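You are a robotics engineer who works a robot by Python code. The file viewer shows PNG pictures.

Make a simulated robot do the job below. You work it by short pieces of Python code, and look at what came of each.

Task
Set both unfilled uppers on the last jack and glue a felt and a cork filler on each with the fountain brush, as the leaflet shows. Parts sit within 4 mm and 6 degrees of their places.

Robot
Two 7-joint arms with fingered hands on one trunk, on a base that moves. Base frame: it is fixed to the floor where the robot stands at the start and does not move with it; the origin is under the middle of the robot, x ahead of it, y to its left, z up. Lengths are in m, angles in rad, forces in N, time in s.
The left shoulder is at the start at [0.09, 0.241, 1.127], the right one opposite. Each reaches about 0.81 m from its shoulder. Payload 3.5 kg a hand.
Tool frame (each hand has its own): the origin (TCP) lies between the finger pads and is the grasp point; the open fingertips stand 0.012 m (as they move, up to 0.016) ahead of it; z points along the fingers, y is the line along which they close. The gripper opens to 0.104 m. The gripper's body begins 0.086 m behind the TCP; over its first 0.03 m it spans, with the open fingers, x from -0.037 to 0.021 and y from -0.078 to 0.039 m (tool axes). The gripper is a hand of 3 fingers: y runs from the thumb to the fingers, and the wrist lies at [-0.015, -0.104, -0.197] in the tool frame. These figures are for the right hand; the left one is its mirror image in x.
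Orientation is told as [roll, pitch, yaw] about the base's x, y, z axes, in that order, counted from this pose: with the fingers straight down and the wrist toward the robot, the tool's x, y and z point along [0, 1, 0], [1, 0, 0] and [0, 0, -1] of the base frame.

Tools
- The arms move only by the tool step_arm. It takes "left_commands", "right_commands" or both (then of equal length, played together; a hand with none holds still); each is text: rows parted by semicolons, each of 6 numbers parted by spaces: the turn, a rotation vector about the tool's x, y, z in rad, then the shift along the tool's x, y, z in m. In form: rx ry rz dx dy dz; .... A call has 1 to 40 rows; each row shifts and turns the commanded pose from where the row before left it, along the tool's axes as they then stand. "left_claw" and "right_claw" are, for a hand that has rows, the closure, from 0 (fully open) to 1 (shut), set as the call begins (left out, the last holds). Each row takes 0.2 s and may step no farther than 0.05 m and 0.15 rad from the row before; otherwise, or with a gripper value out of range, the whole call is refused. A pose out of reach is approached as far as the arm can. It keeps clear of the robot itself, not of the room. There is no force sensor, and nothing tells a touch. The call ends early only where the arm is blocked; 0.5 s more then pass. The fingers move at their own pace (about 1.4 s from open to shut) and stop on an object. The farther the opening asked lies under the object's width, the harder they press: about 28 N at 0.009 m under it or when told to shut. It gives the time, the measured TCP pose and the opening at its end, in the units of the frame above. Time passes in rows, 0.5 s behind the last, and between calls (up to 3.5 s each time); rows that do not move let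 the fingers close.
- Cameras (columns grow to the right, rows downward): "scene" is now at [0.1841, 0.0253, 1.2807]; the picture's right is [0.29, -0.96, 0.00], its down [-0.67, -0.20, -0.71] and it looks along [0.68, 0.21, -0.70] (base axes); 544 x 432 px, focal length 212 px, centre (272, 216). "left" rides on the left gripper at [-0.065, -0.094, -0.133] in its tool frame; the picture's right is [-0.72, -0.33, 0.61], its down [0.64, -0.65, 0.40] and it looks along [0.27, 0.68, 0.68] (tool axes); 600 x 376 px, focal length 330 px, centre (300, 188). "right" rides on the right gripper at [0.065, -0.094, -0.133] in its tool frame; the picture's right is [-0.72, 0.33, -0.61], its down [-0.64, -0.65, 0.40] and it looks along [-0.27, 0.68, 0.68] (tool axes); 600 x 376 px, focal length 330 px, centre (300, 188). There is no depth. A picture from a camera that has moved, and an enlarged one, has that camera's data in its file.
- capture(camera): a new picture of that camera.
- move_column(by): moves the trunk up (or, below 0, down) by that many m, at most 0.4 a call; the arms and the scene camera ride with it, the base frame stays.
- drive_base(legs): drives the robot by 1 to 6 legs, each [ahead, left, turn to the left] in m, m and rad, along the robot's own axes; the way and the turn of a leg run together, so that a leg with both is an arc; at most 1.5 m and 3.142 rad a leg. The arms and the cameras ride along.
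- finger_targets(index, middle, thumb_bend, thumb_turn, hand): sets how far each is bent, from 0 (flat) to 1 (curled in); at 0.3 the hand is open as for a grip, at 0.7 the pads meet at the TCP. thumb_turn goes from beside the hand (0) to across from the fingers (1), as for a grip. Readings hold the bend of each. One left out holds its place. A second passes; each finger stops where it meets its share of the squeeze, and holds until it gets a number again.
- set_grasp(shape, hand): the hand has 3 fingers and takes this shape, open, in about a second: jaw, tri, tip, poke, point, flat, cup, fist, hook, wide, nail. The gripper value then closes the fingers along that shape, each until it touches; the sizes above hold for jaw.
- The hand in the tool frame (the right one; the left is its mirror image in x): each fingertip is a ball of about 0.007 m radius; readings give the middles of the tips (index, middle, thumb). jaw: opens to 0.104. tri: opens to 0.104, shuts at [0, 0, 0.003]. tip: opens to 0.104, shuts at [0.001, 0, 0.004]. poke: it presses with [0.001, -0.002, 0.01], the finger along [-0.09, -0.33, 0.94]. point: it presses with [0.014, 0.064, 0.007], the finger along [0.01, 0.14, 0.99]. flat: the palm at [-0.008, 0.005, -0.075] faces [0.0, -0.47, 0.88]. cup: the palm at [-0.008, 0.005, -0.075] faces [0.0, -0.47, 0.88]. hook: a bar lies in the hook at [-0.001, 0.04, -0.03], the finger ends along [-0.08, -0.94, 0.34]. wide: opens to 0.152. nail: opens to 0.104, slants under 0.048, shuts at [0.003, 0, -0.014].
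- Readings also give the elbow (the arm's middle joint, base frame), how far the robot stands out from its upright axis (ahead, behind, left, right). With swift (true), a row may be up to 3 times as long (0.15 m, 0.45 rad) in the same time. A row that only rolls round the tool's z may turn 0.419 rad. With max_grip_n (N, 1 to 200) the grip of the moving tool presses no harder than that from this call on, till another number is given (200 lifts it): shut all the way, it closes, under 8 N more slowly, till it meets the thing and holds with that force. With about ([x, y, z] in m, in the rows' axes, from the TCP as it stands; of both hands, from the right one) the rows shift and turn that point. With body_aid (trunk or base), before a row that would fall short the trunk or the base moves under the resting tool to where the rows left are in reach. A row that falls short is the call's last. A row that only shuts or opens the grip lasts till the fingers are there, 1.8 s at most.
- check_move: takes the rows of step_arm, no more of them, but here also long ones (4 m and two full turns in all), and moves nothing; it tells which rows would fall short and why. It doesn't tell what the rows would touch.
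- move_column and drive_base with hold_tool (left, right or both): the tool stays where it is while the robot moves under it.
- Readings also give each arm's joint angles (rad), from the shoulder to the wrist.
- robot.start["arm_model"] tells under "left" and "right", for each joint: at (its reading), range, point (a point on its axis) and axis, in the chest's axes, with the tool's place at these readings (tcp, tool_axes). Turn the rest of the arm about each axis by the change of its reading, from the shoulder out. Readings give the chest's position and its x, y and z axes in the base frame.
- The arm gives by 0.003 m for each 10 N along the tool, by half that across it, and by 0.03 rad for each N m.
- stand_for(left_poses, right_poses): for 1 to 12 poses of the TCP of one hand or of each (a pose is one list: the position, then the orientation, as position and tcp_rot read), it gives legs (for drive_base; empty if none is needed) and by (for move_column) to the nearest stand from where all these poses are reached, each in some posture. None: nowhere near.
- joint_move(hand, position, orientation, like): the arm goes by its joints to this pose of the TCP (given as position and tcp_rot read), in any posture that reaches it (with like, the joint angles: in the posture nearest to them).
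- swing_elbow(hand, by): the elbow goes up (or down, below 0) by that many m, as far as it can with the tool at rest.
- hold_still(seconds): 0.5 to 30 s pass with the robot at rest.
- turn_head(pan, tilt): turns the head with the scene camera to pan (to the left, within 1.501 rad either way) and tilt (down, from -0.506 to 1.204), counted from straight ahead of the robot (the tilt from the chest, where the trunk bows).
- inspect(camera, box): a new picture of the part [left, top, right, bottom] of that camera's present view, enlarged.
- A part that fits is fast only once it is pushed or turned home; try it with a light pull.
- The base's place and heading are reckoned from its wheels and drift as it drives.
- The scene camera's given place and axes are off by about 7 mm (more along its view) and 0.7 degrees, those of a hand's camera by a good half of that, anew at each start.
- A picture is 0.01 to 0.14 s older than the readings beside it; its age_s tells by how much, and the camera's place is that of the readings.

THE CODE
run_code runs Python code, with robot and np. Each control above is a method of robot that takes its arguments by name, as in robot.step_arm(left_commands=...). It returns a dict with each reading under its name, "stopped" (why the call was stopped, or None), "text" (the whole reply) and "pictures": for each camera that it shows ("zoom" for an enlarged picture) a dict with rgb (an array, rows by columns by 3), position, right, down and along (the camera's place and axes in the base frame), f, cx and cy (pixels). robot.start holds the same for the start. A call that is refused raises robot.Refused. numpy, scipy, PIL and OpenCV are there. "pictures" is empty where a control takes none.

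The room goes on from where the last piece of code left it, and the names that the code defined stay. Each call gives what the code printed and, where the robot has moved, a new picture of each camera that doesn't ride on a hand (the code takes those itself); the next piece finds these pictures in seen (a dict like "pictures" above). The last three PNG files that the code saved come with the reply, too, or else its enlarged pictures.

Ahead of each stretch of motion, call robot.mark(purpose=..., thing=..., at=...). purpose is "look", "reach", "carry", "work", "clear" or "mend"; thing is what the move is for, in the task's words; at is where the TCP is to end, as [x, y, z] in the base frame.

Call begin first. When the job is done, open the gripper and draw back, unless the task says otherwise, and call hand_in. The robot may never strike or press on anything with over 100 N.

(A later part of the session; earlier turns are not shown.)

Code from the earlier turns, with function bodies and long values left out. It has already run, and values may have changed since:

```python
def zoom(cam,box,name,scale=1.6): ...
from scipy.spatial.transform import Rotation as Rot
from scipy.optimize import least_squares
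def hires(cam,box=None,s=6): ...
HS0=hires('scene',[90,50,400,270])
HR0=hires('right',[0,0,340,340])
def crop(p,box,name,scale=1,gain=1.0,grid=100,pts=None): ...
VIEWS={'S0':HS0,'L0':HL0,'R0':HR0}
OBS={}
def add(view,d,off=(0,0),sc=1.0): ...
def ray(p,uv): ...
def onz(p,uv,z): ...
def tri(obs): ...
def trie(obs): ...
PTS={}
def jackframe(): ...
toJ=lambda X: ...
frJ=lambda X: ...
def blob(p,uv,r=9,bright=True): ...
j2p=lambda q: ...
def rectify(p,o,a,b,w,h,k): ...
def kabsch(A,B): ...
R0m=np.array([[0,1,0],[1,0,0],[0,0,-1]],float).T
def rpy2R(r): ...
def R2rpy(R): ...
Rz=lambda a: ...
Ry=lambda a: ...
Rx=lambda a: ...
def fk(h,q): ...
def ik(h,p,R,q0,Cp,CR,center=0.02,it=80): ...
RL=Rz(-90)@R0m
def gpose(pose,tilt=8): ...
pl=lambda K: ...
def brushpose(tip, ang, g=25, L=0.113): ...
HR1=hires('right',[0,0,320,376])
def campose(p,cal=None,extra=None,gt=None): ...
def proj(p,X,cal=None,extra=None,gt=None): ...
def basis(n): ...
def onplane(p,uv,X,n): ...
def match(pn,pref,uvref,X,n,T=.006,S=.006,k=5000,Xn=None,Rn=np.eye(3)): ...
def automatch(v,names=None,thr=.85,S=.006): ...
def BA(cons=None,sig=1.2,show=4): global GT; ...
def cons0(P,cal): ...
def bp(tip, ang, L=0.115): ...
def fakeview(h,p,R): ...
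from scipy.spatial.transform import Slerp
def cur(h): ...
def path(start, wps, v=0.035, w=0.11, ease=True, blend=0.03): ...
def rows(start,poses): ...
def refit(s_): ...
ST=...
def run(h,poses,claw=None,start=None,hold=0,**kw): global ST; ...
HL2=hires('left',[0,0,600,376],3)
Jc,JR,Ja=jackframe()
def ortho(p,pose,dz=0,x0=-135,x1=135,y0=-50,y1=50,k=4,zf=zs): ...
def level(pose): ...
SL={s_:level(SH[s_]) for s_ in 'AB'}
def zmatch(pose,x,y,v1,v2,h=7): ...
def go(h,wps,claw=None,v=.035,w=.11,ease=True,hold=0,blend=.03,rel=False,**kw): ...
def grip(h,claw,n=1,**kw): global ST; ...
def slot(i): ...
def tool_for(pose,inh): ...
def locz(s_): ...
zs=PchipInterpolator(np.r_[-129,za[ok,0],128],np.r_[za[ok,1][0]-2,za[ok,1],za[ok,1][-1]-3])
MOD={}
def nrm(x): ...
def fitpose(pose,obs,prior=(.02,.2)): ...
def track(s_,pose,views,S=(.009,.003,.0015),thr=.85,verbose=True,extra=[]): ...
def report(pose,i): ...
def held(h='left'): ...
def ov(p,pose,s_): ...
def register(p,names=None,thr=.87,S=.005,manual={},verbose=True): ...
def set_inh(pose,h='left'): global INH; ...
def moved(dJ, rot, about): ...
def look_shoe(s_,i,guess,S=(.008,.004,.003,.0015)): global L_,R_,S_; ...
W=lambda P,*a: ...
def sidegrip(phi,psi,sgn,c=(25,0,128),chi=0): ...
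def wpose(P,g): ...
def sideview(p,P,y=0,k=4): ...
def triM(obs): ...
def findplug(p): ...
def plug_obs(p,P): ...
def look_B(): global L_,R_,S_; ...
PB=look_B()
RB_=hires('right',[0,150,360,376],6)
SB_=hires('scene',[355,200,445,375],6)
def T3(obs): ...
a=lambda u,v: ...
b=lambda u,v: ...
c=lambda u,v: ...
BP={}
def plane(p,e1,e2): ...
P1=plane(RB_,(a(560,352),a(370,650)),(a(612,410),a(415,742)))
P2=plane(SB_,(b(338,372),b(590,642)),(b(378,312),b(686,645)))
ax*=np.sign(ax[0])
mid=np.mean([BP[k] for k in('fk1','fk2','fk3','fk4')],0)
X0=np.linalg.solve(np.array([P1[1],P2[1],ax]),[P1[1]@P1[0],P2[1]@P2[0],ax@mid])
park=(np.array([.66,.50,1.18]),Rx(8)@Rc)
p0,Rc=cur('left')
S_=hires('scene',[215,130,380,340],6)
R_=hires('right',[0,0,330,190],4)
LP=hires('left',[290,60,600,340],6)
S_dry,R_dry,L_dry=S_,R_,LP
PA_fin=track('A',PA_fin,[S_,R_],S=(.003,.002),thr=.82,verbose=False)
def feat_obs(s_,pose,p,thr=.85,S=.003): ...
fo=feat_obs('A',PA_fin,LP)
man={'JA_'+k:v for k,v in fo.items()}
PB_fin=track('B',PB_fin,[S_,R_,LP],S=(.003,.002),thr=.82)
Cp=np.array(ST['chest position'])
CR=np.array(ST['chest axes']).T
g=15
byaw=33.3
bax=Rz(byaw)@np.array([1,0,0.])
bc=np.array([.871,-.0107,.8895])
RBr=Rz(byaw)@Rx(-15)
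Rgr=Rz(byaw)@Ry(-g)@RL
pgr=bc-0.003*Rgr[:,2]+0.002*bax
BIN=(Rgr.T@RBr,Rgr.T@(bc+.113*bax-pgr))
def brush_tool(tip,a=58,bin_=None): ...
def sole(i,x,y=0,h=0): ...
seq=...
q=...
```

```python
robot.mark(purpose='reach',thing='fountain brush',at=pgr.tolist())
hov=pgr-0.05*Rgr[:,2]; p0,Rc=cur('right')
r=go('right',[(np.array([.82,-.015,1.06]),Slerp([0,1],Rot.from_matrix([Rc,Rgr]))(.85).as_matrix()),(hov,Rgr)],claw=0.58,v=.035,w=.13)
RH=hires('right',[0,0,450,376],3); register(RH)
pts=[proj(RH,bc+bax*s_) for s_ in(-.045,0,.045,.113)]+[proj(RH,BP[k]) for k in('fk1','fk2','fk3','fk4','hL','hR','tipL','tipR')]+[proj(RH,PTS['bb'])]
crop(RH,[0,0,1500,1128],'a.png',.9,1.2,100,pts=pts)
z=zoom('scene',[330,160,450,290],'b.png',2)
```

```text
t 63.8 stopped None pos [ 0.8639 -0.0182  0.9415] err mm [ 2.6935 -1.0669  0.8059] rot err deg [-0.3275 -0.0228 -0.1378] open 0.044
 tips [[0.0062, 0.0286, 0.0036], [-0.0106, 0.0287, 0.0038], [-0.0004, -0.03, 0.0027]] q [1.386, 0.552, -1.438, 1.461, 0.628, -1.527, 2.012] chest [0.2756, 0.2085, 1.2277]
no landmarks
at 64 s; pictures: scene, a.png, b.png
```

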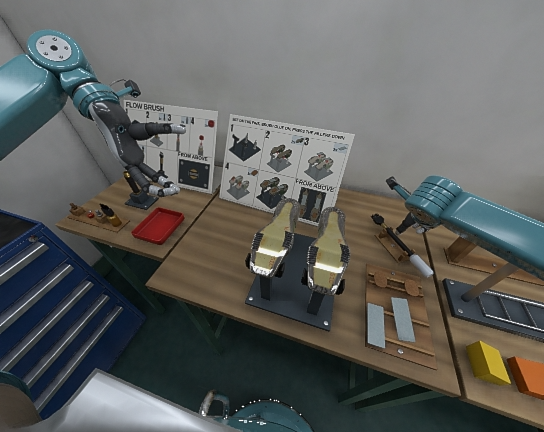

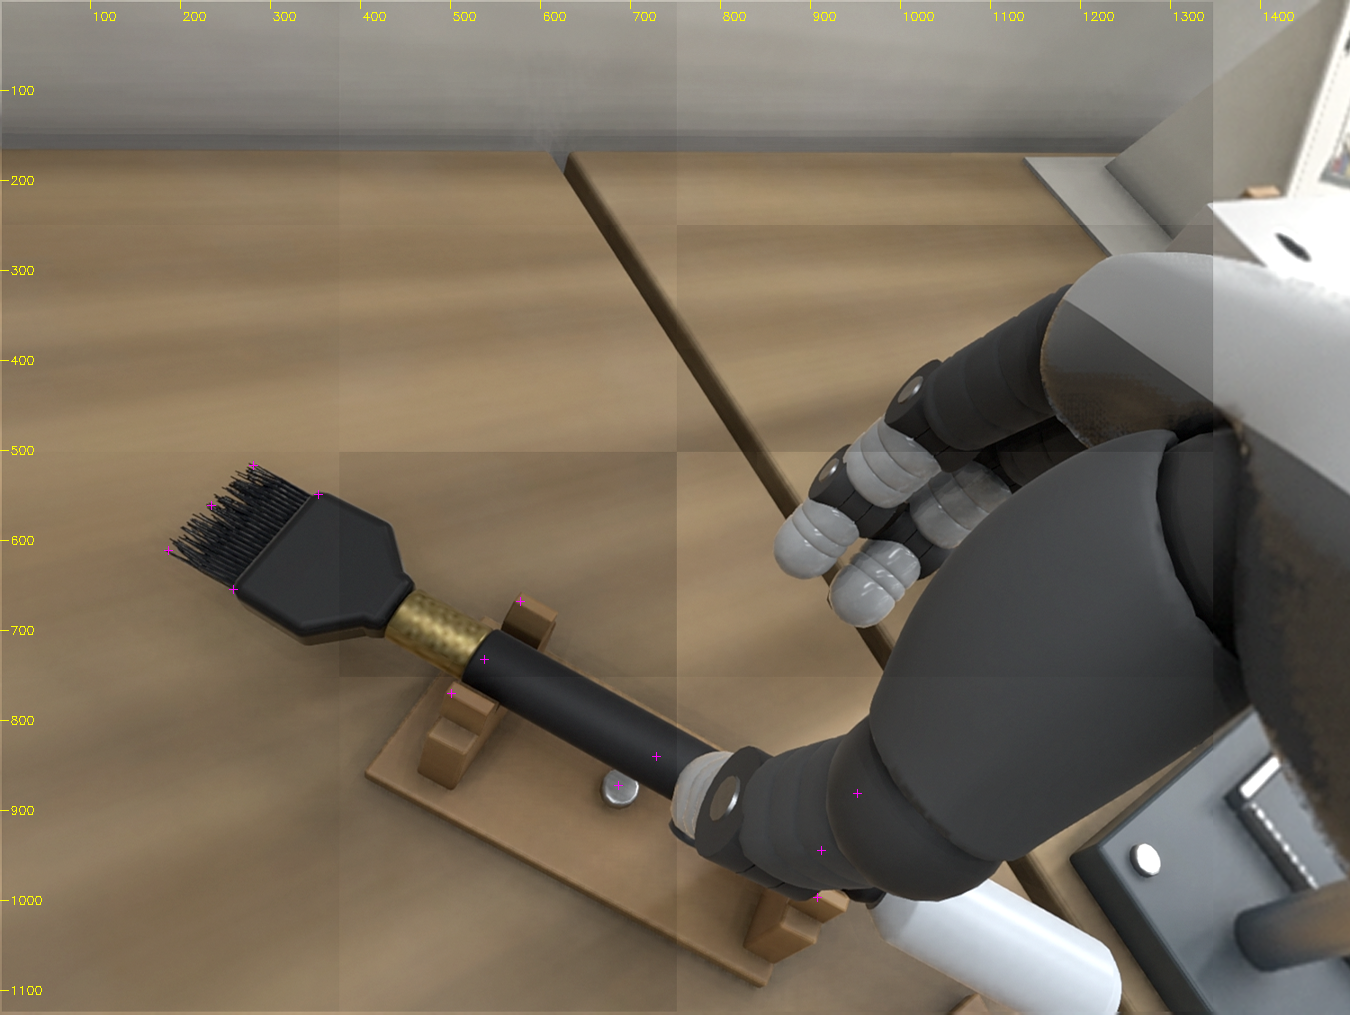

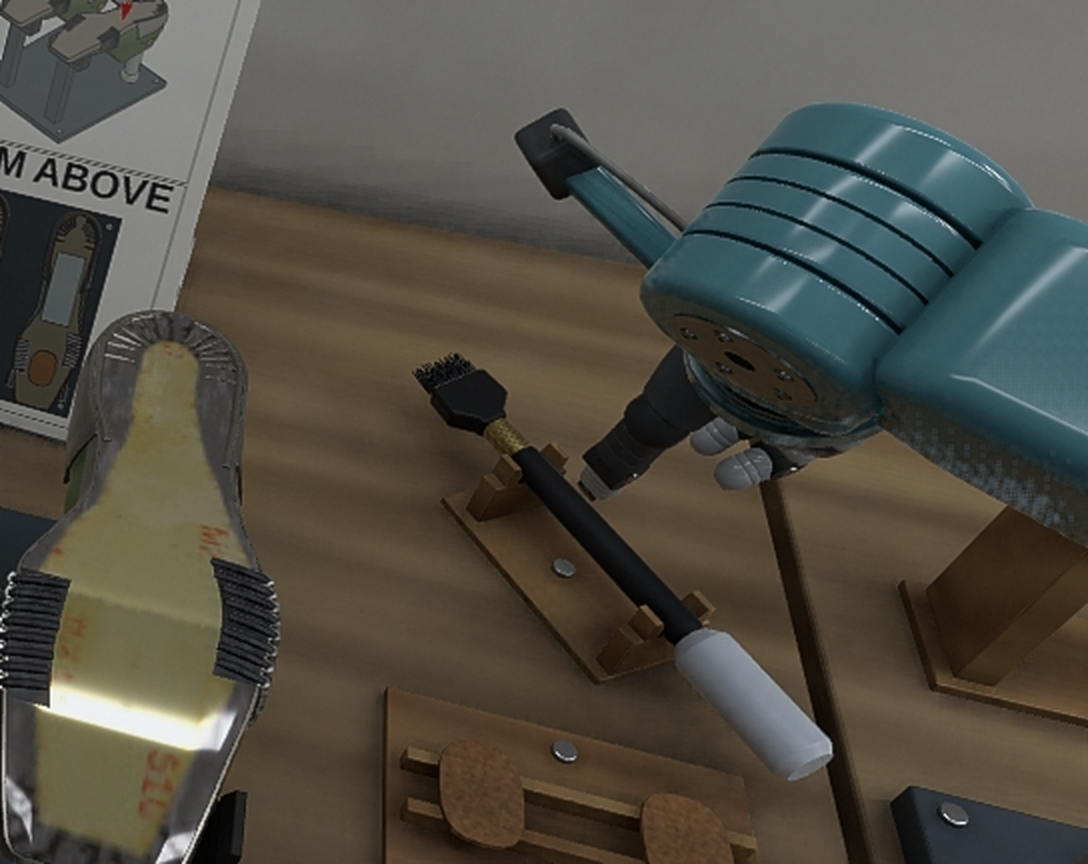

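```python
d_=lambda u,v:(RH,(u/.9,v/.9))
for k,o in dict(tipL=[a(696,84),b(101,130),c(270,136),d_(169,545)],tipR=[a(793,153),b(204,94),c(428,136),d_(252,463)],hL=[a(672,122),b(142,174),c(275,252),d_(236,587)],hR=[a(775,195),b(248,130),c(457,251),d_(315,493)]).items():
    X,e=T3(o); BP[k]=X; dd=X-bc; print(k,round(dd@bax*1000,1),round(dd@np.cross([0,0,1],bax)*1000,1),round(dd[2]*1000,1),e)
pgr=bc-0.0022*Rgr[:,2]+0.002*bax
r=go('right',[(pgr,Rgr)],v=.02)
if not r['stopped'] and np.linalg.norm(cur('right')[0]-pgr)<.0025:
    r=grip('right',1.0)
p,R=cur('right'); print('tips rel. axis',[(Rz(byaw).T@(p+R@np.array(t)-bc)*1000).round(1) for t in ST['right_fingertips']])
RH2=hires('right',[0,100,450,376],3)
crop(RH2,[0,250,1500,1128],'a.png',.9,1.2,100,pts=[proj(RH2,bc+bax*s_) for s_ in(-.045,0,.045,.113)]+[proj(RH2,BP[k]) for k in('fk1','fk2','fk3','fk4','hL','hR','tipL','tipR')])
z=zoom('scene',[350,190,450,290],'b.png',2)
```

```text
tipL 113.0 11.8 -2.8 [5.3, 0.3, 2.1, 3.9]
tipR 112.5 -11.7 3.4 [2.1, 2.5, 2.2, 2.2]
hL 96.1 13.7 0.1 [1.4, 0.4, 0.6, 2.9]
hR 95.9 -10.9 7.6 [0.9, 0.5, 0.9, 2.9]
t 65.1 stopped None pos [ 0.8722 -0.0103  0.8916] err mm [ 0.0043 -0.3854 -0.025 ] rot err deg [ 0.1021  0.0532 -0.0801] open 0.044
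 tips [[0.0062, 0.0286, 0.0036], [-0.0106, 0.0287, 0.0038], [-0.0004, -0.03, 0.0027]] q [1.304, 0.483, -1.452, 1.335, 0.564, -1.428, 2.032] chest [0.2758, 0.2085, 1.2277]
t 67.3 None pos [0.8719, -0.01, 0.8906] [0.262, 0.001, -0.993] open 0.0112 tips [[0.0077, 0.0111, 0.0038], [-0.0111, 0.012, 0.0049], [0.0009, -0.0126, 0.0022]] [0.67, 0.67, 0.65, 1.0]
tips rel. axis [array([  9.5, -11. ,  -0.6]), array([ -8.4, -11.9,  -6.5]), array([ 2.6, 12.7, -0.8])]
at 67 s; pictures: scene, a.png, b.png
```

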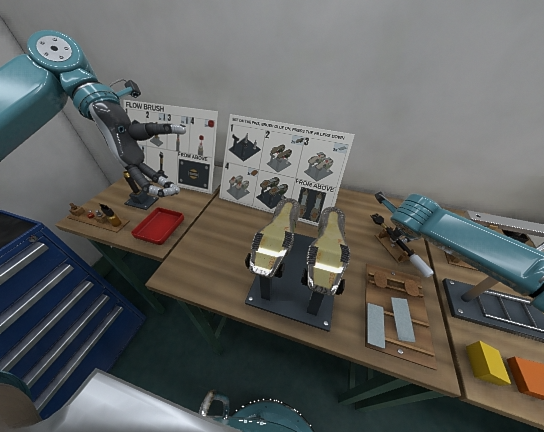

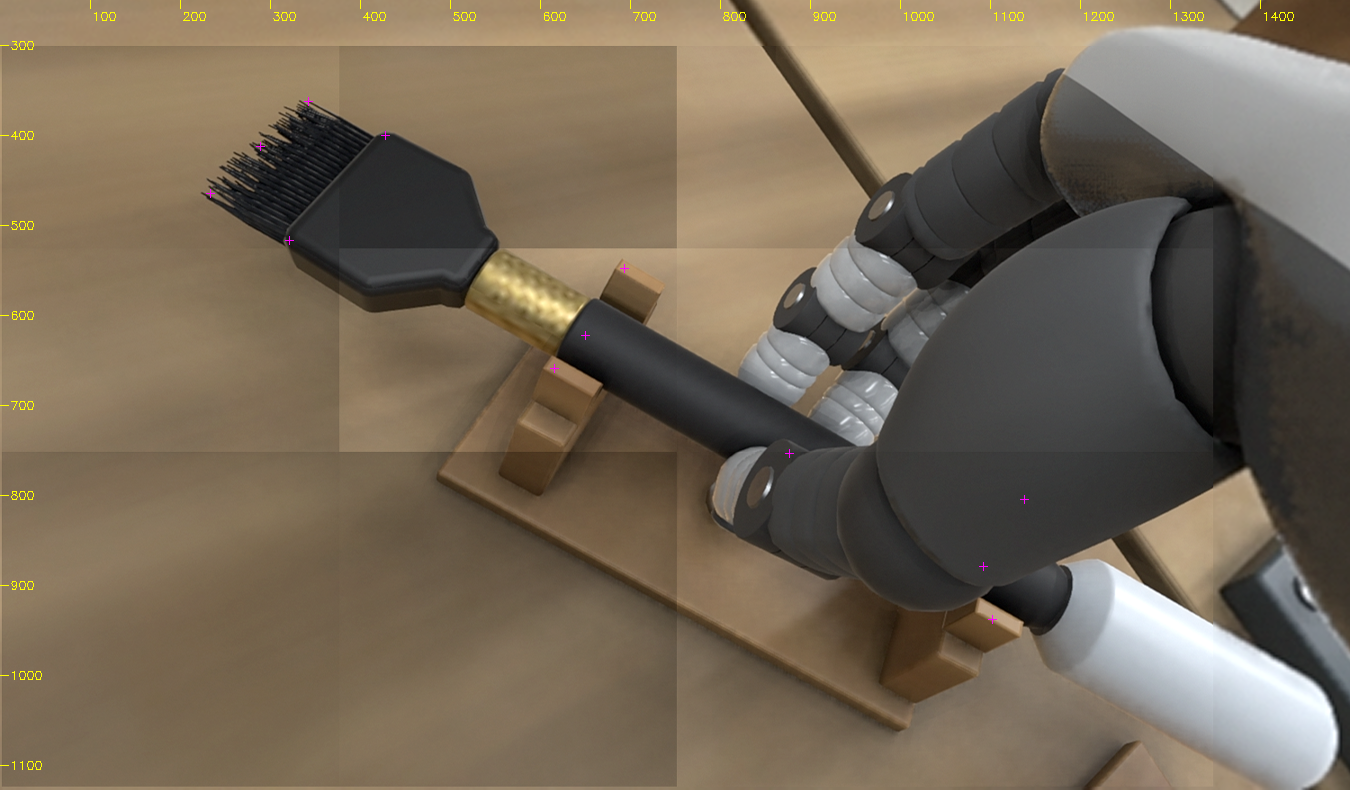

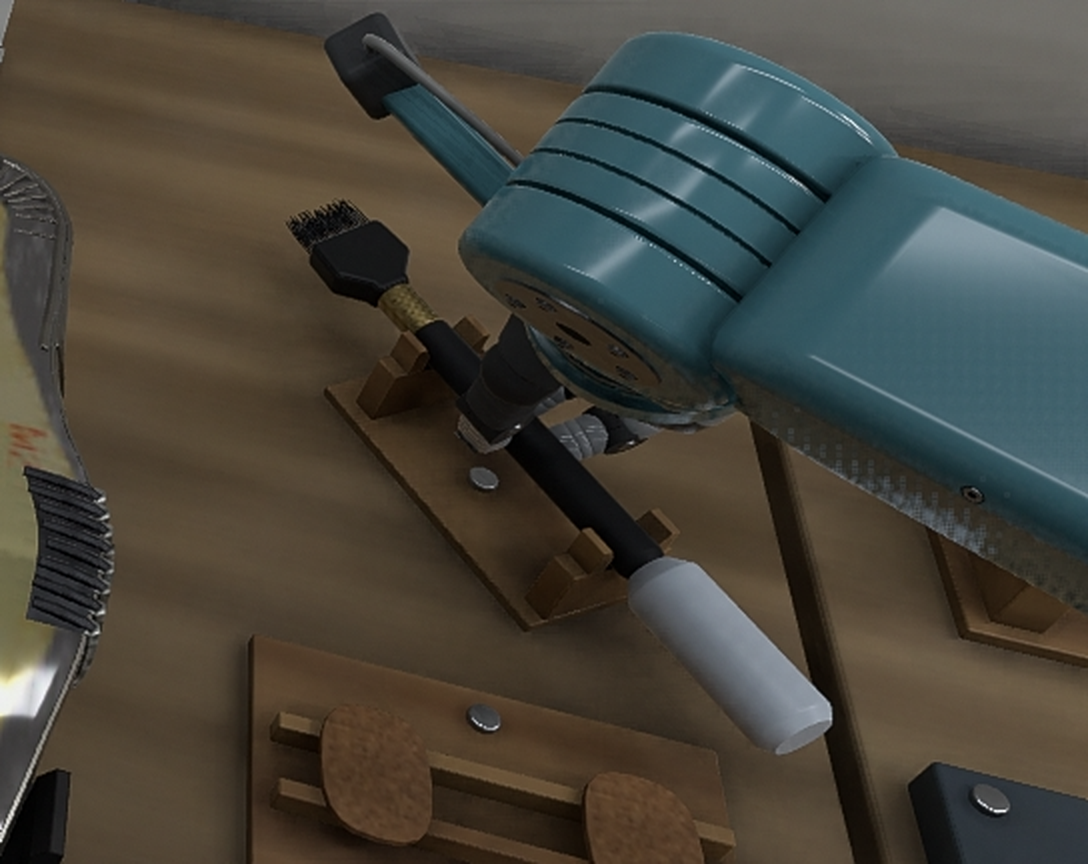

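```python
pgrab,Rgrab=cur('right')
BIN=(Rgrab.T@RBr,Rgrab.T@(bc+.113*bax-pgrab)); BIN0=BIN
BM={k:RBr.T@(BP[k]-(bc+.113*bax)) for k in('tipL','tipR','hL','hR')}; BM['end']=np.array([-.237,0,0]); BM['fer']=np.array([-.0665,0,0]); print(BM)
def brush_now(): p,R=cur('right'); return R@BIN[0],p+R@BIN[1]
def bpts(p,P=None): P=P or brush_now(); return [proj(p,P[0]@m+P[1]) for m in BM.values()]
start=brush_tool(sole(1,-96,4,15),52)
robot.mark(purpose='carry',thing='fountain brush',at=start[0].tolist())
r=run('right',[(pgrab+[0,0,z],Rgrab) for z in(.005,.016,.032)],start=(pgrab,Rgrab))
RH3=hires('right',[0,100,560,376],3)
crop(RH3,[0,250,1700,1128],'a.png',.8,1.2,100,pts=bpts(RH3))
```

```text
{'tipL': array([0.    , 0.0122, 0.0004]), 'tipR': array([-0.0005, -0.0122,  0.0003]), 'hL': array([-0.0169,  0.0132,  0.0036]), 'hR': array([-0.0171, -0.0125,  0.0045]), 'end': array([-0.237,  0.   ,  0.   ]), 'fer': array([-0.0665,  0.    ,  0.    ])}
t 68.4 stopped None pos [ 0.8719 -0.0083  0.9231] err mm [0.  1.7 0.5] rot err deg [ 0.0313 -0.048  -0.0001] open 0.0098
 tips [[0.0047, 0.011, 0.0037], [-0.0093, 0.0115, 0.0035], [-0.0001, -0.0122, 0.002]] q [1.361, 0.506, -1.447, 1.389, 0.611, -1.484, 2.019] chest [0.276, 0.2084, 1.2278]
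at 68 s; pictures: scene, a.png
```

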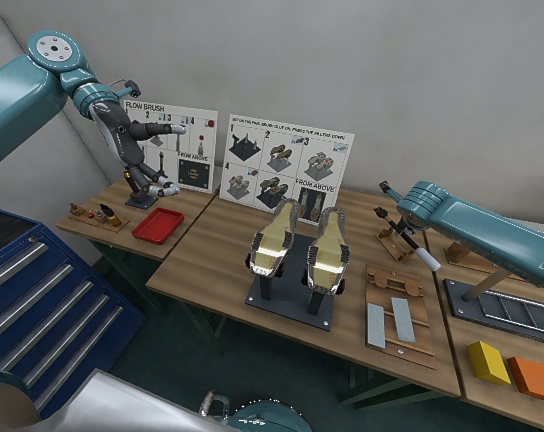

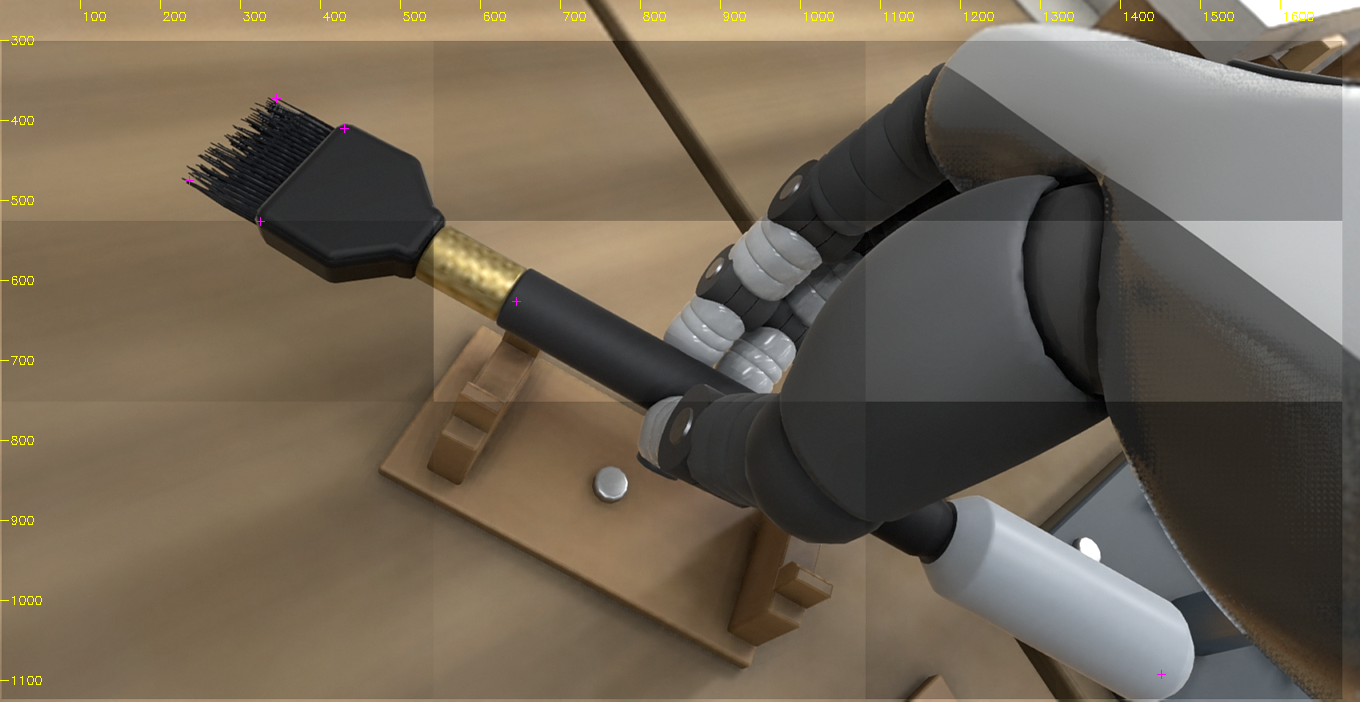

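```python
p0,Rc=cur('right'); sl=Slerp([0,1],Rot.from_matrix([Rc,start[1]])); print(np.degrees(Rot.from_matrix(start[1]@Rc.T).as_rotvec()))
def btool(yaw,a,roll): return Rz(yaw)@Ry(a)@Rx(roll)@BIN[0].T
wps=[(np.array([.85,0.0,1.05]),btool(45,0,-15)),(np.array([.77,.09,1.14]),btool(105,20,-12)),(start[0]+[.02,-.05,.02],btool(165,45,-4)),start]
ps=path(cur('right'),wps,v=.035,w=.135); print(len(ps))
for p,R in ps[::2]: print((p+R@BIN[1]).round(3),(p+R@(BIN[1]+BIN[0]@BM['end'])).round(3),'cam',(p+R@[.065,-.094,-.133]).round(3))
c_=robot.check_move(right_commands=rows(cur('right'),ps)); print(c_['text'])
def look_brush(box_l=[290,120,600,300],box_s=[230,180,360,300],scene=True):
    global RQ,LQ,SQ
    RQ=hires('right',[0,0,330,250],3); LQ=hires('left',box_l,6); LQ['extra']=LP['extra']
    P=brush_now()
    crop(RQ,[0,0,1000,760],'a.png',1.2,1.2,100,pts=bpts(RQ))
    uv=proj(LQ,P[1]); im=dict(LQ); crop(LQ,[uv[0]-450,uv[1]-250,uv[0]+550,uv[1]+400],'b.png',1.2,1.2,100,pts=bpts(LQ))
    if scene:
        SQ=hires('scene',box_s,6); SQ['extra']=S_dry['extra']; crop(SQ,[1380,1080,2160,1800],'c.png',1.3,1.3,100,pts=bpts(SQ))
    print('tip J',toJ(P[1])*1000)
if c_['text'].startswith('every row'):
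    r=run('right',ps,start=cur('right')); look_brush()
```

```text
[-67.8968  -1.148  125.6728]
23
[0.961 0.056 0.937] [ 0.766 -0.079  0.937] cam [0.839 0.086 1.084]
[0.942 0.07  1.005] [ 0.763 -0.085  1.005] cam [0.818 0.087 1.151]
[0.915 0.093 1.052] [ 0.763 -0.088  1.059] cam [0.792 0.094 1.2  ]
[0.873 0.129 1.065] [ 0.77  -0.083  1.093] cam [0.756 0.112 1.218]
[0.827 0.158 1.077] [ 0.78  -0.069  1.126] cam [0.722 0.127 1.236]
[0.78 0.18 1.09] [ 0.792 -0.047  1.158] cam [0.69  0.137 1.255]
[0.734 0.199 1.098] [ 0.802 -0.011  1.185] cam [0.658 0.151 1.269]
[0.696 0.227 1.091] [0.804 0.048 1.202] cam [0.622 0.178 1.262]
[0.663 0.251 1.083] [0.802 0.113 1.218] cam [0.591 0.202 1.255]
[0.636 0.27  1.078] [0.793 0.183 1.232] cam [0.565 0.222 1.25 ]
[0.615 0.292 1.067] [0.774 0.258 1.239] cam [0.543 0.244 1.239]
[0.606 0.316 1.046] [0.752 0.313 1.232] cam [0.526 0.265 1.213]
every row is in reach
right fingertips at the last pose, as now bent (base frame): [[0.673, 0.322, 1.128], [0.685, 0.321, 1.137], [0.67, 0.3, 1.136]]
t 73.5 stopped None pos [0.6722 0.3136 1.1337] err mm [-2.0588 -1.0567 -0.7995] rot err deg [0.5332 0.0365 0.185 ] open 0.0097
 tips [[0.0047, 0.011, 0.0037], [-0.0093, 0.0115, 0.0035], [0.0003, -0.0113, 0.0023]] q [1.876, 0.04, -1.463, 1.854, 1.049, -1.398, 0.262] chest [0.276, 0.209, 1.2322]
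tip J [-99.4571  61.2703 180.8044]
at 74 s; pictures: scene, a.png, b.png, c.png
```

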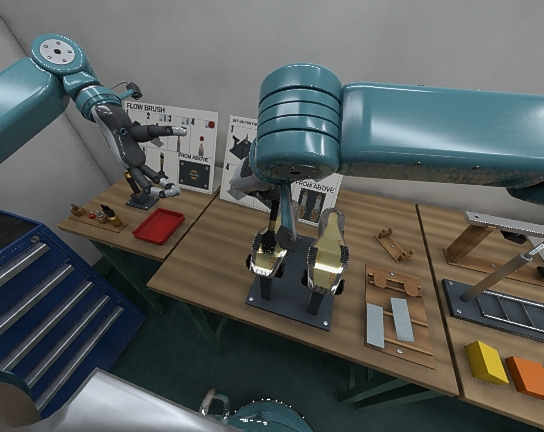

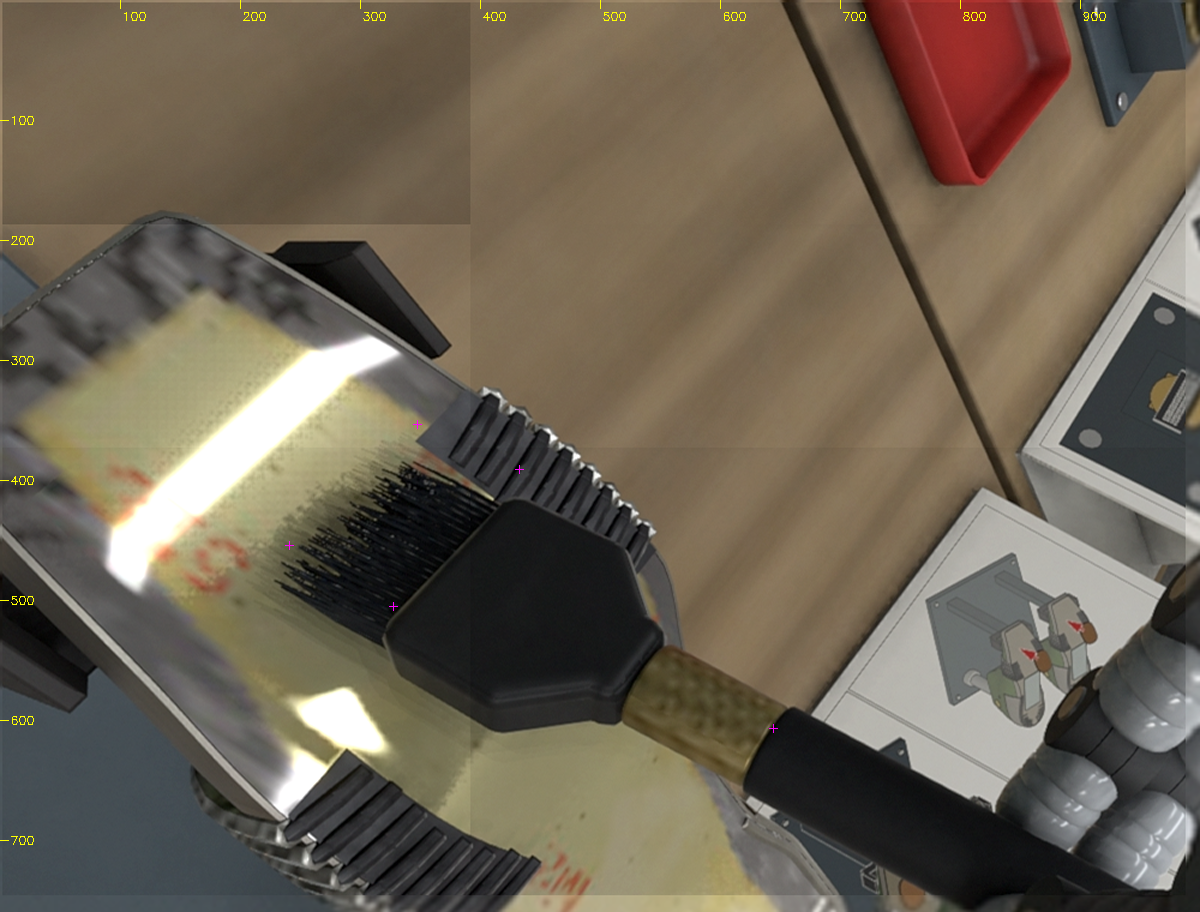

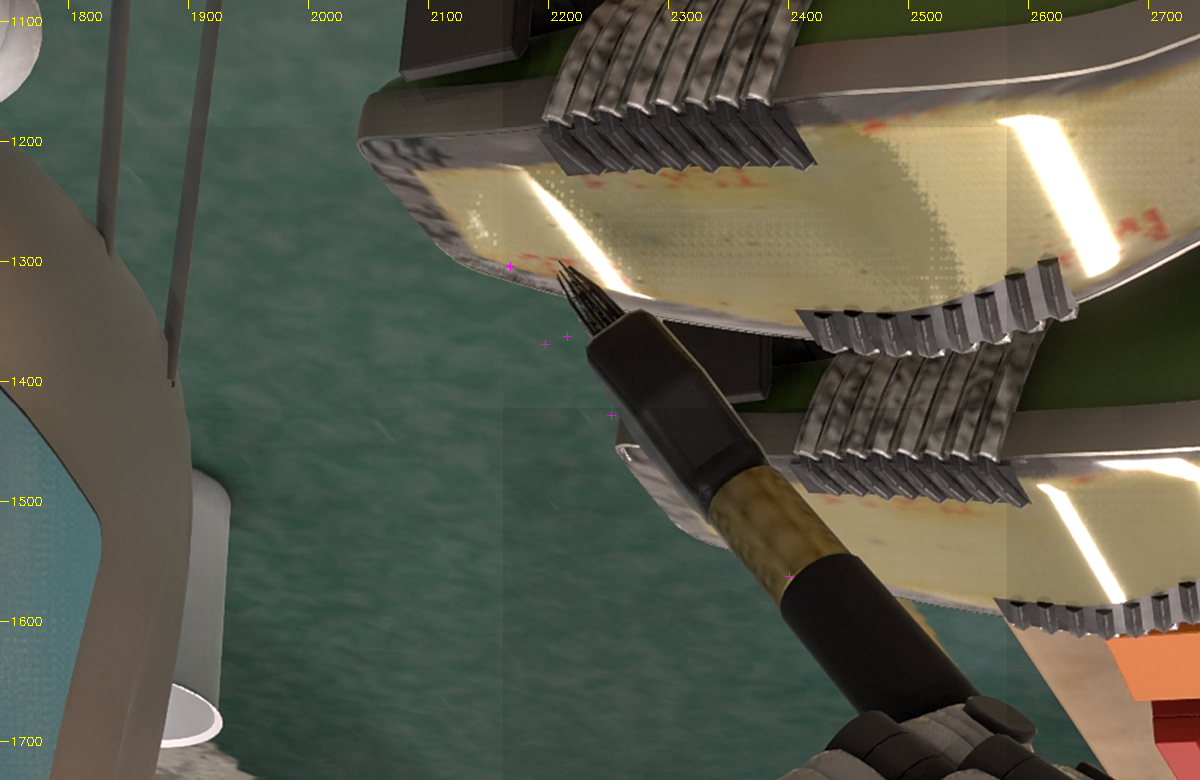

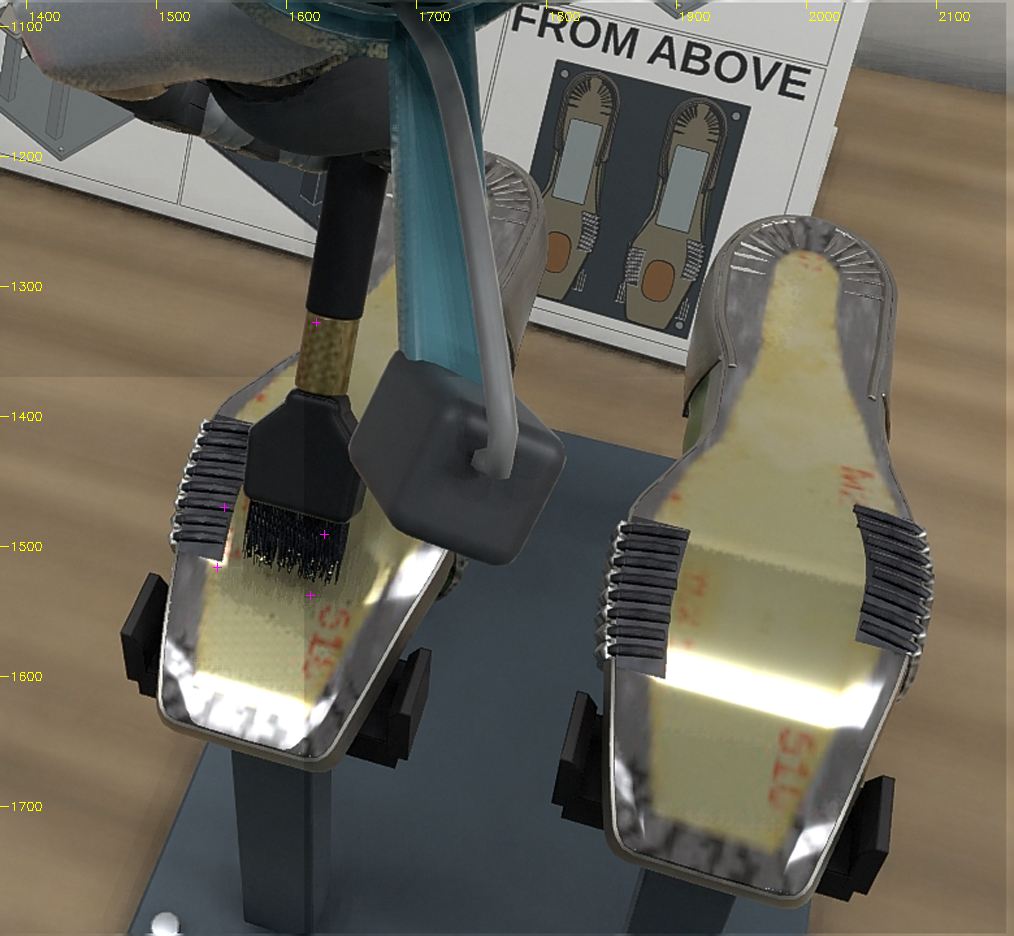

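```python
def fit_brush(obs):
    P0=brush_now()
    def mk(x): return Rot.from_rotvec(x[3:]).as_matrix()@P0[0],P0[1]+x[:3]
    def res(x):
        R,t=mk(x); r=[x[:3]/.02,x[3:]/.2]
        for p,k,uv,w in obs:
            X=R@BM[k]+t; r.append(w*(proj(p,X)-np.array(uv))*np.linalg.norm(X-p['position'])/p['f']/.0005)
        return np.concatenate(r)
    s=least_squares(res,np.zeros(6),loss='soft_l1'); print('res',np.linalg.norm(s.fun[6:].reshape(-1,2),axis=1).round(1),'shift',s.x[:3]*1000,'rot',np.degrees(s.x[3:]))
    return mk(s.x)
def set_bin(P):
    global BIN
    p,R=cur('right'); BIN=(R.T@P[0],R.T@(P[1]-p))
def brep(P,i):
    Ps=PA_fin if i<0 else PB_fin
    for k in('tipR','tipL'):
        X=Ps[0].T@(P[0]@BM[k]+P[1]-Ps[1])*1000; print(k,X.round(1),'over sole',round(float(X[2]-zs(X[0])),1))
    print('euler',np.degrees(Rot.from_matrix(JR.T@P[0]).as_euler('xyz')))
uv=proj(LQ,brush_now()[1]); lo=np.array([int(uv[0]-450),int(uv[1]-250)])
Rq=lambda k,u,v,w=1:(RQ,k,(u/1.2,v/1.2),w); Sq=lambda k,u,v,w=1:(SQ,k,(1380+u/1.3,1080+v/1.3),w); Lq=lambda k,u,v,w=1:(LQ,k,lo+np.array([u,v])/1.2,w)
register(SQ)
Pb=fit_brush([Rq('tipR',408,460),Rq('tipL',275,585),Rq('hR',512,502),Rq('hL',391,631),Rq('fer',772,750,.5),Sq('tipR',244,556),Sq('tipL',338,583),Sq('hR',245,498),Sq('hL',352,521),Lq('tipR',559,262),Lq('fer',816,578,.5)])
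brep(Pb,1); set_bin(Pb); print(BIN[1]*1000,BIN0[1]*1000)
crop(RQ,[0,0,1000,760],'a.png',1.2,1.2,100,pts=bpts(RQ)); crop(LQ,[*lo,*(lo+[1000,650])],'b.png',1.2,1.2,100,pts=bpts(LQ))
```

```text
scene 24 med 0.66 -> 0.62 extra [ 0.0124 -0.0881  0.28   -0.1563 -0.0797  0.1059] ['bFL', 'bFR', 'tF', 'f1BL', 'f1BR', 'f1FR', 'f1FL', 'f2BL', 'f2BR', 'f2FR', 'qBL', 'qBR', 'gTL', 'g1', 'c2', 'c1']
res [4.8 2.6 2.8 3.  0.4 3.5 4.6 2.4 6.2 1.5 0.3] shift [ 4.1113 -4.9831 -1.1779] rot [-7.0122 -1.2985 -4.9997]
tipR [-92.8  10.8 179.4] over sole 11.5
tipL [-95.3 -13.4 181.2] over sole 14.0
euler [  10.699    53.2019 -176.3068]
[104.7792  -3.9957  34.5629] [107.7607  -0.2881  30.0367]
at 74 s; pictures: a.png, b.png
```

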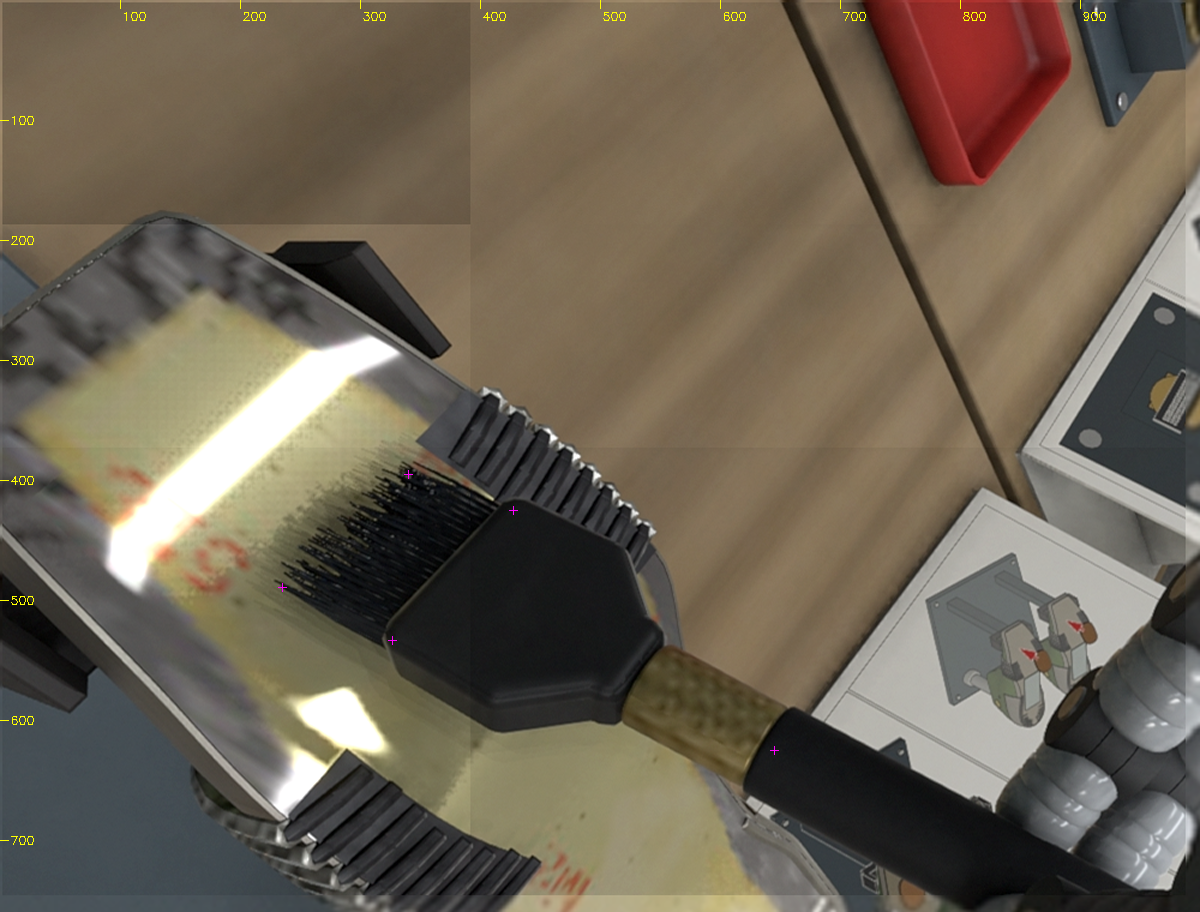

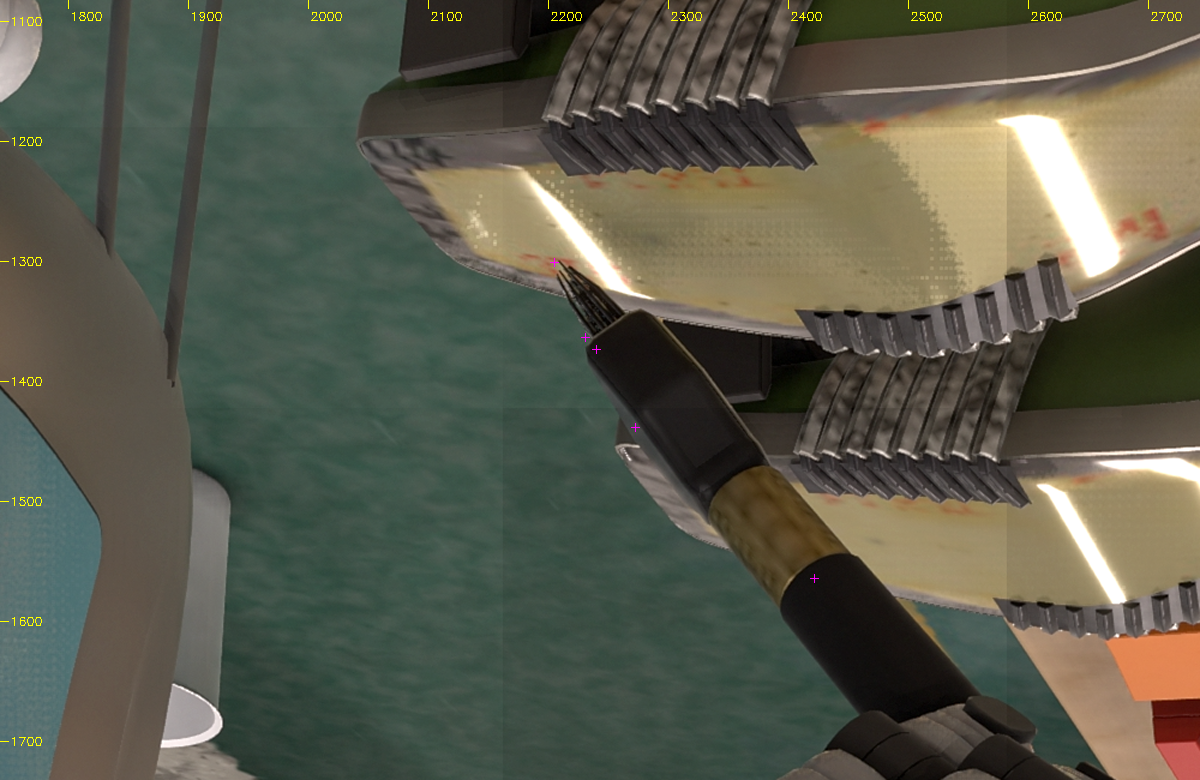

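```python
def reg_shoes(p,which='AB',static=True,man={},S=.004,ps=(.0015,.004)):
    p['extra']=np.zeros(6); ob={}
    for s_,P in(('A',PA_fin),('B',PB_fin)):
        for k,M in MOD[s_].items(): PTS['J'+s_+'_'+k]=P[0]@M+P[1]
        if s_ in which:
            for k,v in feat_obs(s_,P,p,S=S).items(): ob['J'+s_+'_'+k]=v
    if static: ob.update(register(p,verbose=False))
    ob.update(man); p['extra']=np.zeros(6); o0=campose(p)[0]
    X=np.array([PTS[k] for k in ob]); U=np.array(list(ob.values())); d=np.linalg.norm(X-o0,axis=1)[:,None]
    f=lambda e:np.r_[((proj(p,X,extra=e)-U)*d/p['f']/(.0003+.0005*d)).ravel(),e[:3]/ps[0],e[3:]/ps[1]]
    s=least_squares(f,np.zeros(6),loss='soft_l1',x_scale=.001); p['extra']=s.x
    e=np.linalg.norm(s.fun[:-6].reshape(-1,2),axis=1); e0=np.linalg.norm(f(np.zeros(6))[:-6].reshape(-1,2),axis=1)
    print(p['cam'],len(ob),'med',np.median(e0).round(2),'->',np.median(e).round(2),'extra',s.x*1000,{k:round(float(x),1) for k,x in zip(ob,e) if k[0]=='J'})
reg_shoes(RQ,'B',man={'JB_lT2':(416/1.2,441/1.2),'JB_rT2':(347/1.2,750/1.2),'JB_rT1':(541/1.2,858/1.2)})
reg_shoes(SQ,'AB',ps=(.0008,.002)); reg_shoes(LQ,'AB',static=False)
Pb=fit_brush([Rq('tipR',408,460),Rq('tipL',275,585),Rq('hR',512,502),Rq('hL',391,631),Rq('fer',772,750,.5),Sq('tipR',244,556),Sq('tipL',338,583),Sq('hR',245,498),Sq('hL',352,521),Lq('tipR',559,262),Lq('fer',816,578,.5)])
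brep(Pb,1); set_bin(Pb); print(BIN[1]*1000,BIN0[1]*1000)
crop(RQ,[0,0,1000,760],'a.png',1.2,1.2,100,pts=bpts(RQ)+ov(RQ,PB_fin,'B')); crop(LQ,[*lo,*(lo+[1000,650])],'b.png',1.2,1.2,100,pts=bpts(LQ)+ov(LQ,PB_fin,'B'))
```

```text
right 25 med 4.9 -> 0.77 extra [ 1.22    1.6224  1.1475 -1.819  -2.1846 -0.8063] {'JB_t0': 2.0, 'JB_t8': 1.8, 'JB_lT2': 0.2, 'JB_rT2': 1.4, 'JB_rT1': 3.0}
scene 36 med 0.65 -> 0.72 extra [-0.2088  0.4199  0.3212  0.4504  0.2272 -0.1812] {'JA_rT1': 0.0, 'JA_rT2': 1.2, 'JA_lT1': 1.0, 'JA_t0': 2.2, 'JA_t3': 1.1, 'JA_t4': 1.0, 'JA_t5': 0.7, 'JA_t6': 3.9, 'JA_t7': 1.8, 'JA_t8': 1.1, 'JA_t10': 0.1, 'JB_t12': 0.8}
left 17 med 3.21 -> 1.3 extra [-0.0982  1.111  -0.4732 -0.1816  0.8488 -0.0767] {'JA_rT2': 1.4, 'JA_lT1': 0.7, 'JA_dot': 0.2, 'JA_t5': 6.6, 'JA_t6': 3.5, 'JA_t8': 3.6, 'JA_t9': 0.4, 'JA_t13': 1.4, 'JB_lT1': 0.5, 'JB_lT2': 0.5, 'JB_t0': 1.4, 'JB_t1': 0.9, 'JB_t5': 1.6, 'JB_t6': 3.7, 'JB_t8': 1.1, 'JB_t9': 0.8, 'JB_t13': 1.3}
res [1.1 2.8 0.7 2.  1.1 0.7 1.4 0.9 2.9 0.6 1. ] shift [1.6804 0.1255 0.0145] rot [ 2.9621 -0.5683  3.636 ]
tipR [-91.9  11.  180.1] over sole 11.9
tipL [-92.9 -13.3 180.6] over sole 12.7
euler [   5.757    53.8916 -176.646 ]
[103.454   -3.5017  35.479 ] [107.7607  -0.2881  30.0367]
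at 74 s; pictures: a.png, b.png
```

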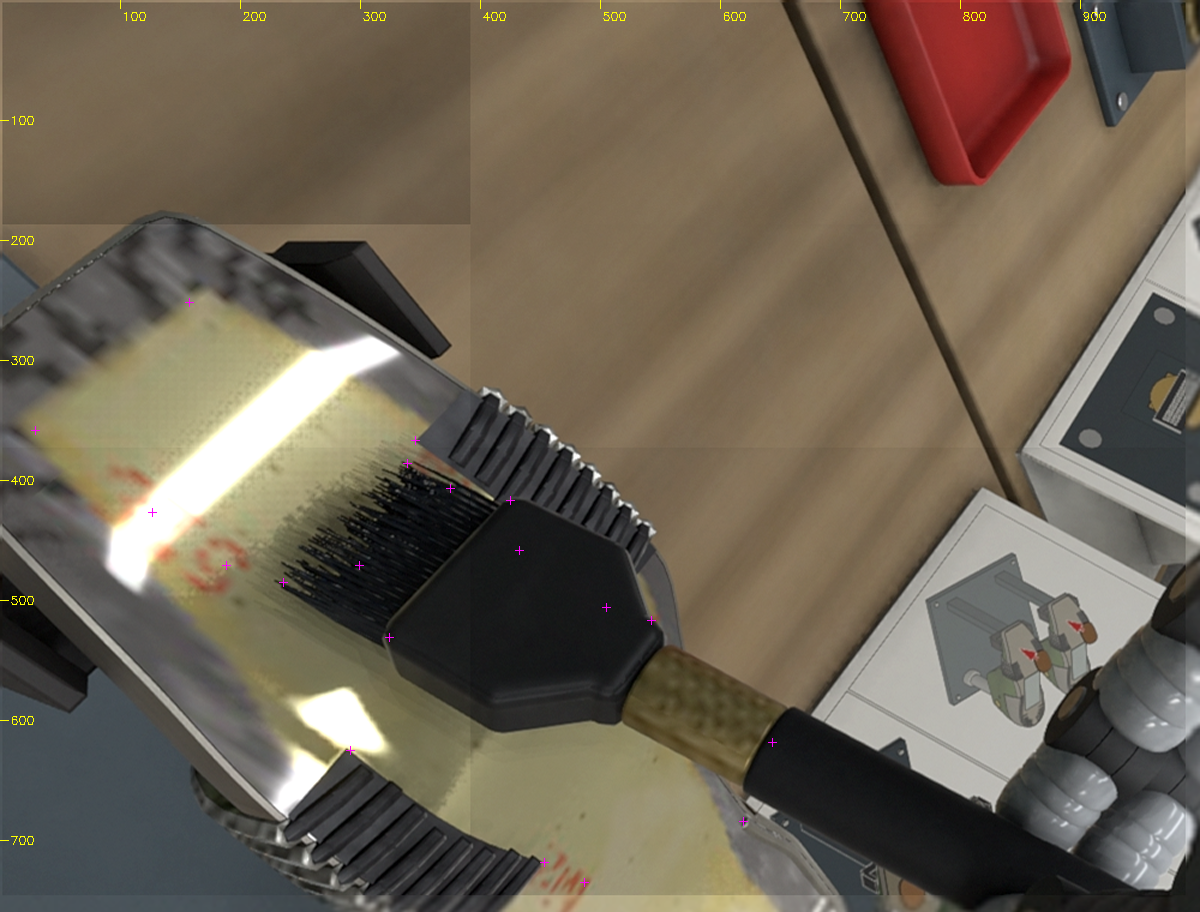

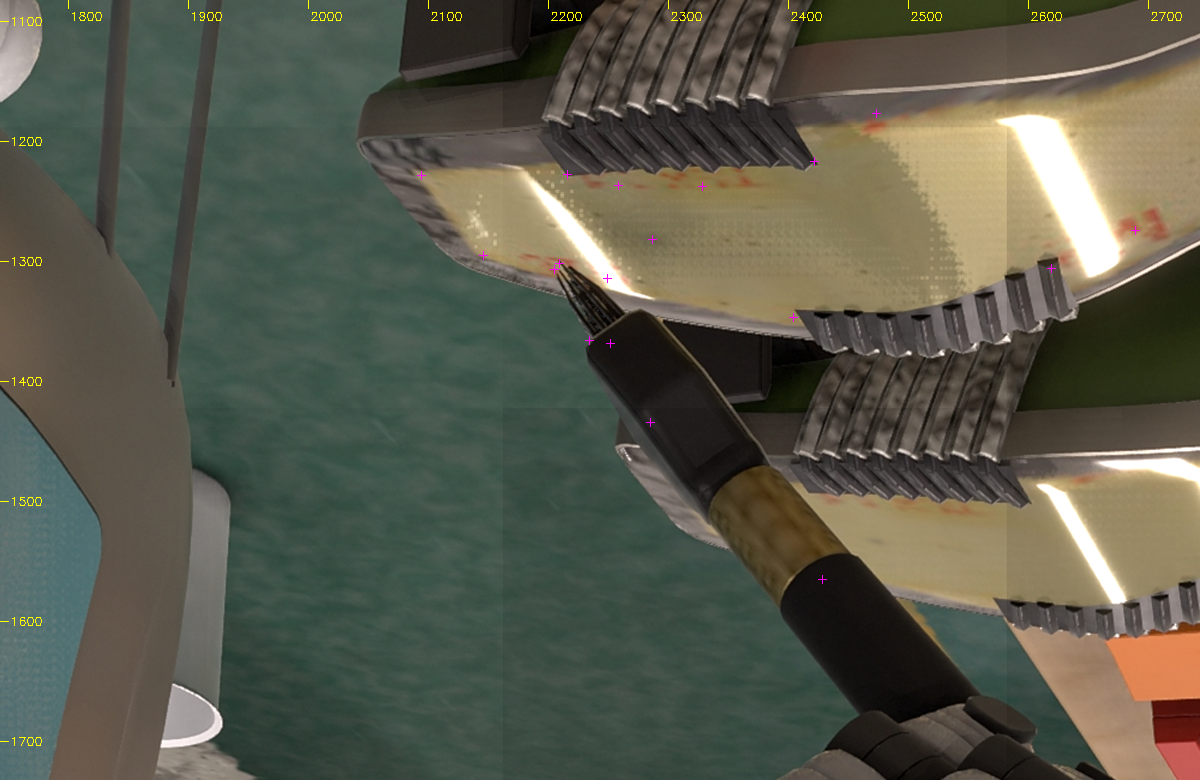

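```python
RBT=cur('right')[1]
def tipposes(i,pts): return [(sole(i,x,y,h)-RBT@BIN[1],RBT) for x,y,h in pts]
robot.mark(purpose='work',thing='glue on the left upper, with the fountain brush',at=(sole(1,-56,4,0)-RBT@BIN[1]).tolist())
ps=tipposes(1,[(-96,3,5),(-96,4,0),(-95,4,-1.5)]+[(x,4,-1.5) for x in(-89,-81,-73,-65,-58)])
r=run('right',ps,start=cur('right'))
def look2(i=1):
    global RQ,LQ,SQ,lo
    RQ=hires('right',[0,0,330,250],3); LQ=hires('left',[320,130,600,300],6); LQ['extra']=LQx
    SQ=hires('scene',[230,180,360,300],6); SQ['extra']=S_dry['extra']
    crop(RQ,[0,0,1000,760],'a.png',1.2,1.2,100,pts=bpts(RQ)[:2])
    uv=proj(LQ,brush_now()[1]); lo=np.array([int(uv[0]-600),int(uv[1]-250)]); crop(LQ,[*lo,*(lo+[1000,550])],'b.png',1.2,1.2,100,pts=bpts(LQ)[:2])
    crop(SQ,[1380,1080,2160,1800],'c.png',1.3,1.3,100,pts=bpts(SQ)[:2]); brep(brush_now(),i)
LQx=LQ['extra'].copy(); look2()
```

```text
t 75.6 stopped None pos [0.7065 0.3165 1.1287] err mm [-0.1023 -1.61    2.1416] rot err deg [-0.0173  0.1785 -0.1402] open 0.0093
 tips [[0.0047, 0.011, 0.0037], [-0.0122, 0.0126, 0.0044], [0.0, -0.0123, 0.0021]] q [1.845, 0.037, -1.477, 1.733, 1.037, -1.33, 0.162] chest [0.276, 0.209, 1.2322]
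tipR [-57.9  14.7 175.1] over sole 0.9
tipL [-59.   -9.7 175.6] over sole 1.4
euler [   5.775    53.7126 -176.7716]
at 76 s; pictures: scene, a.png, b.png, c.png
```

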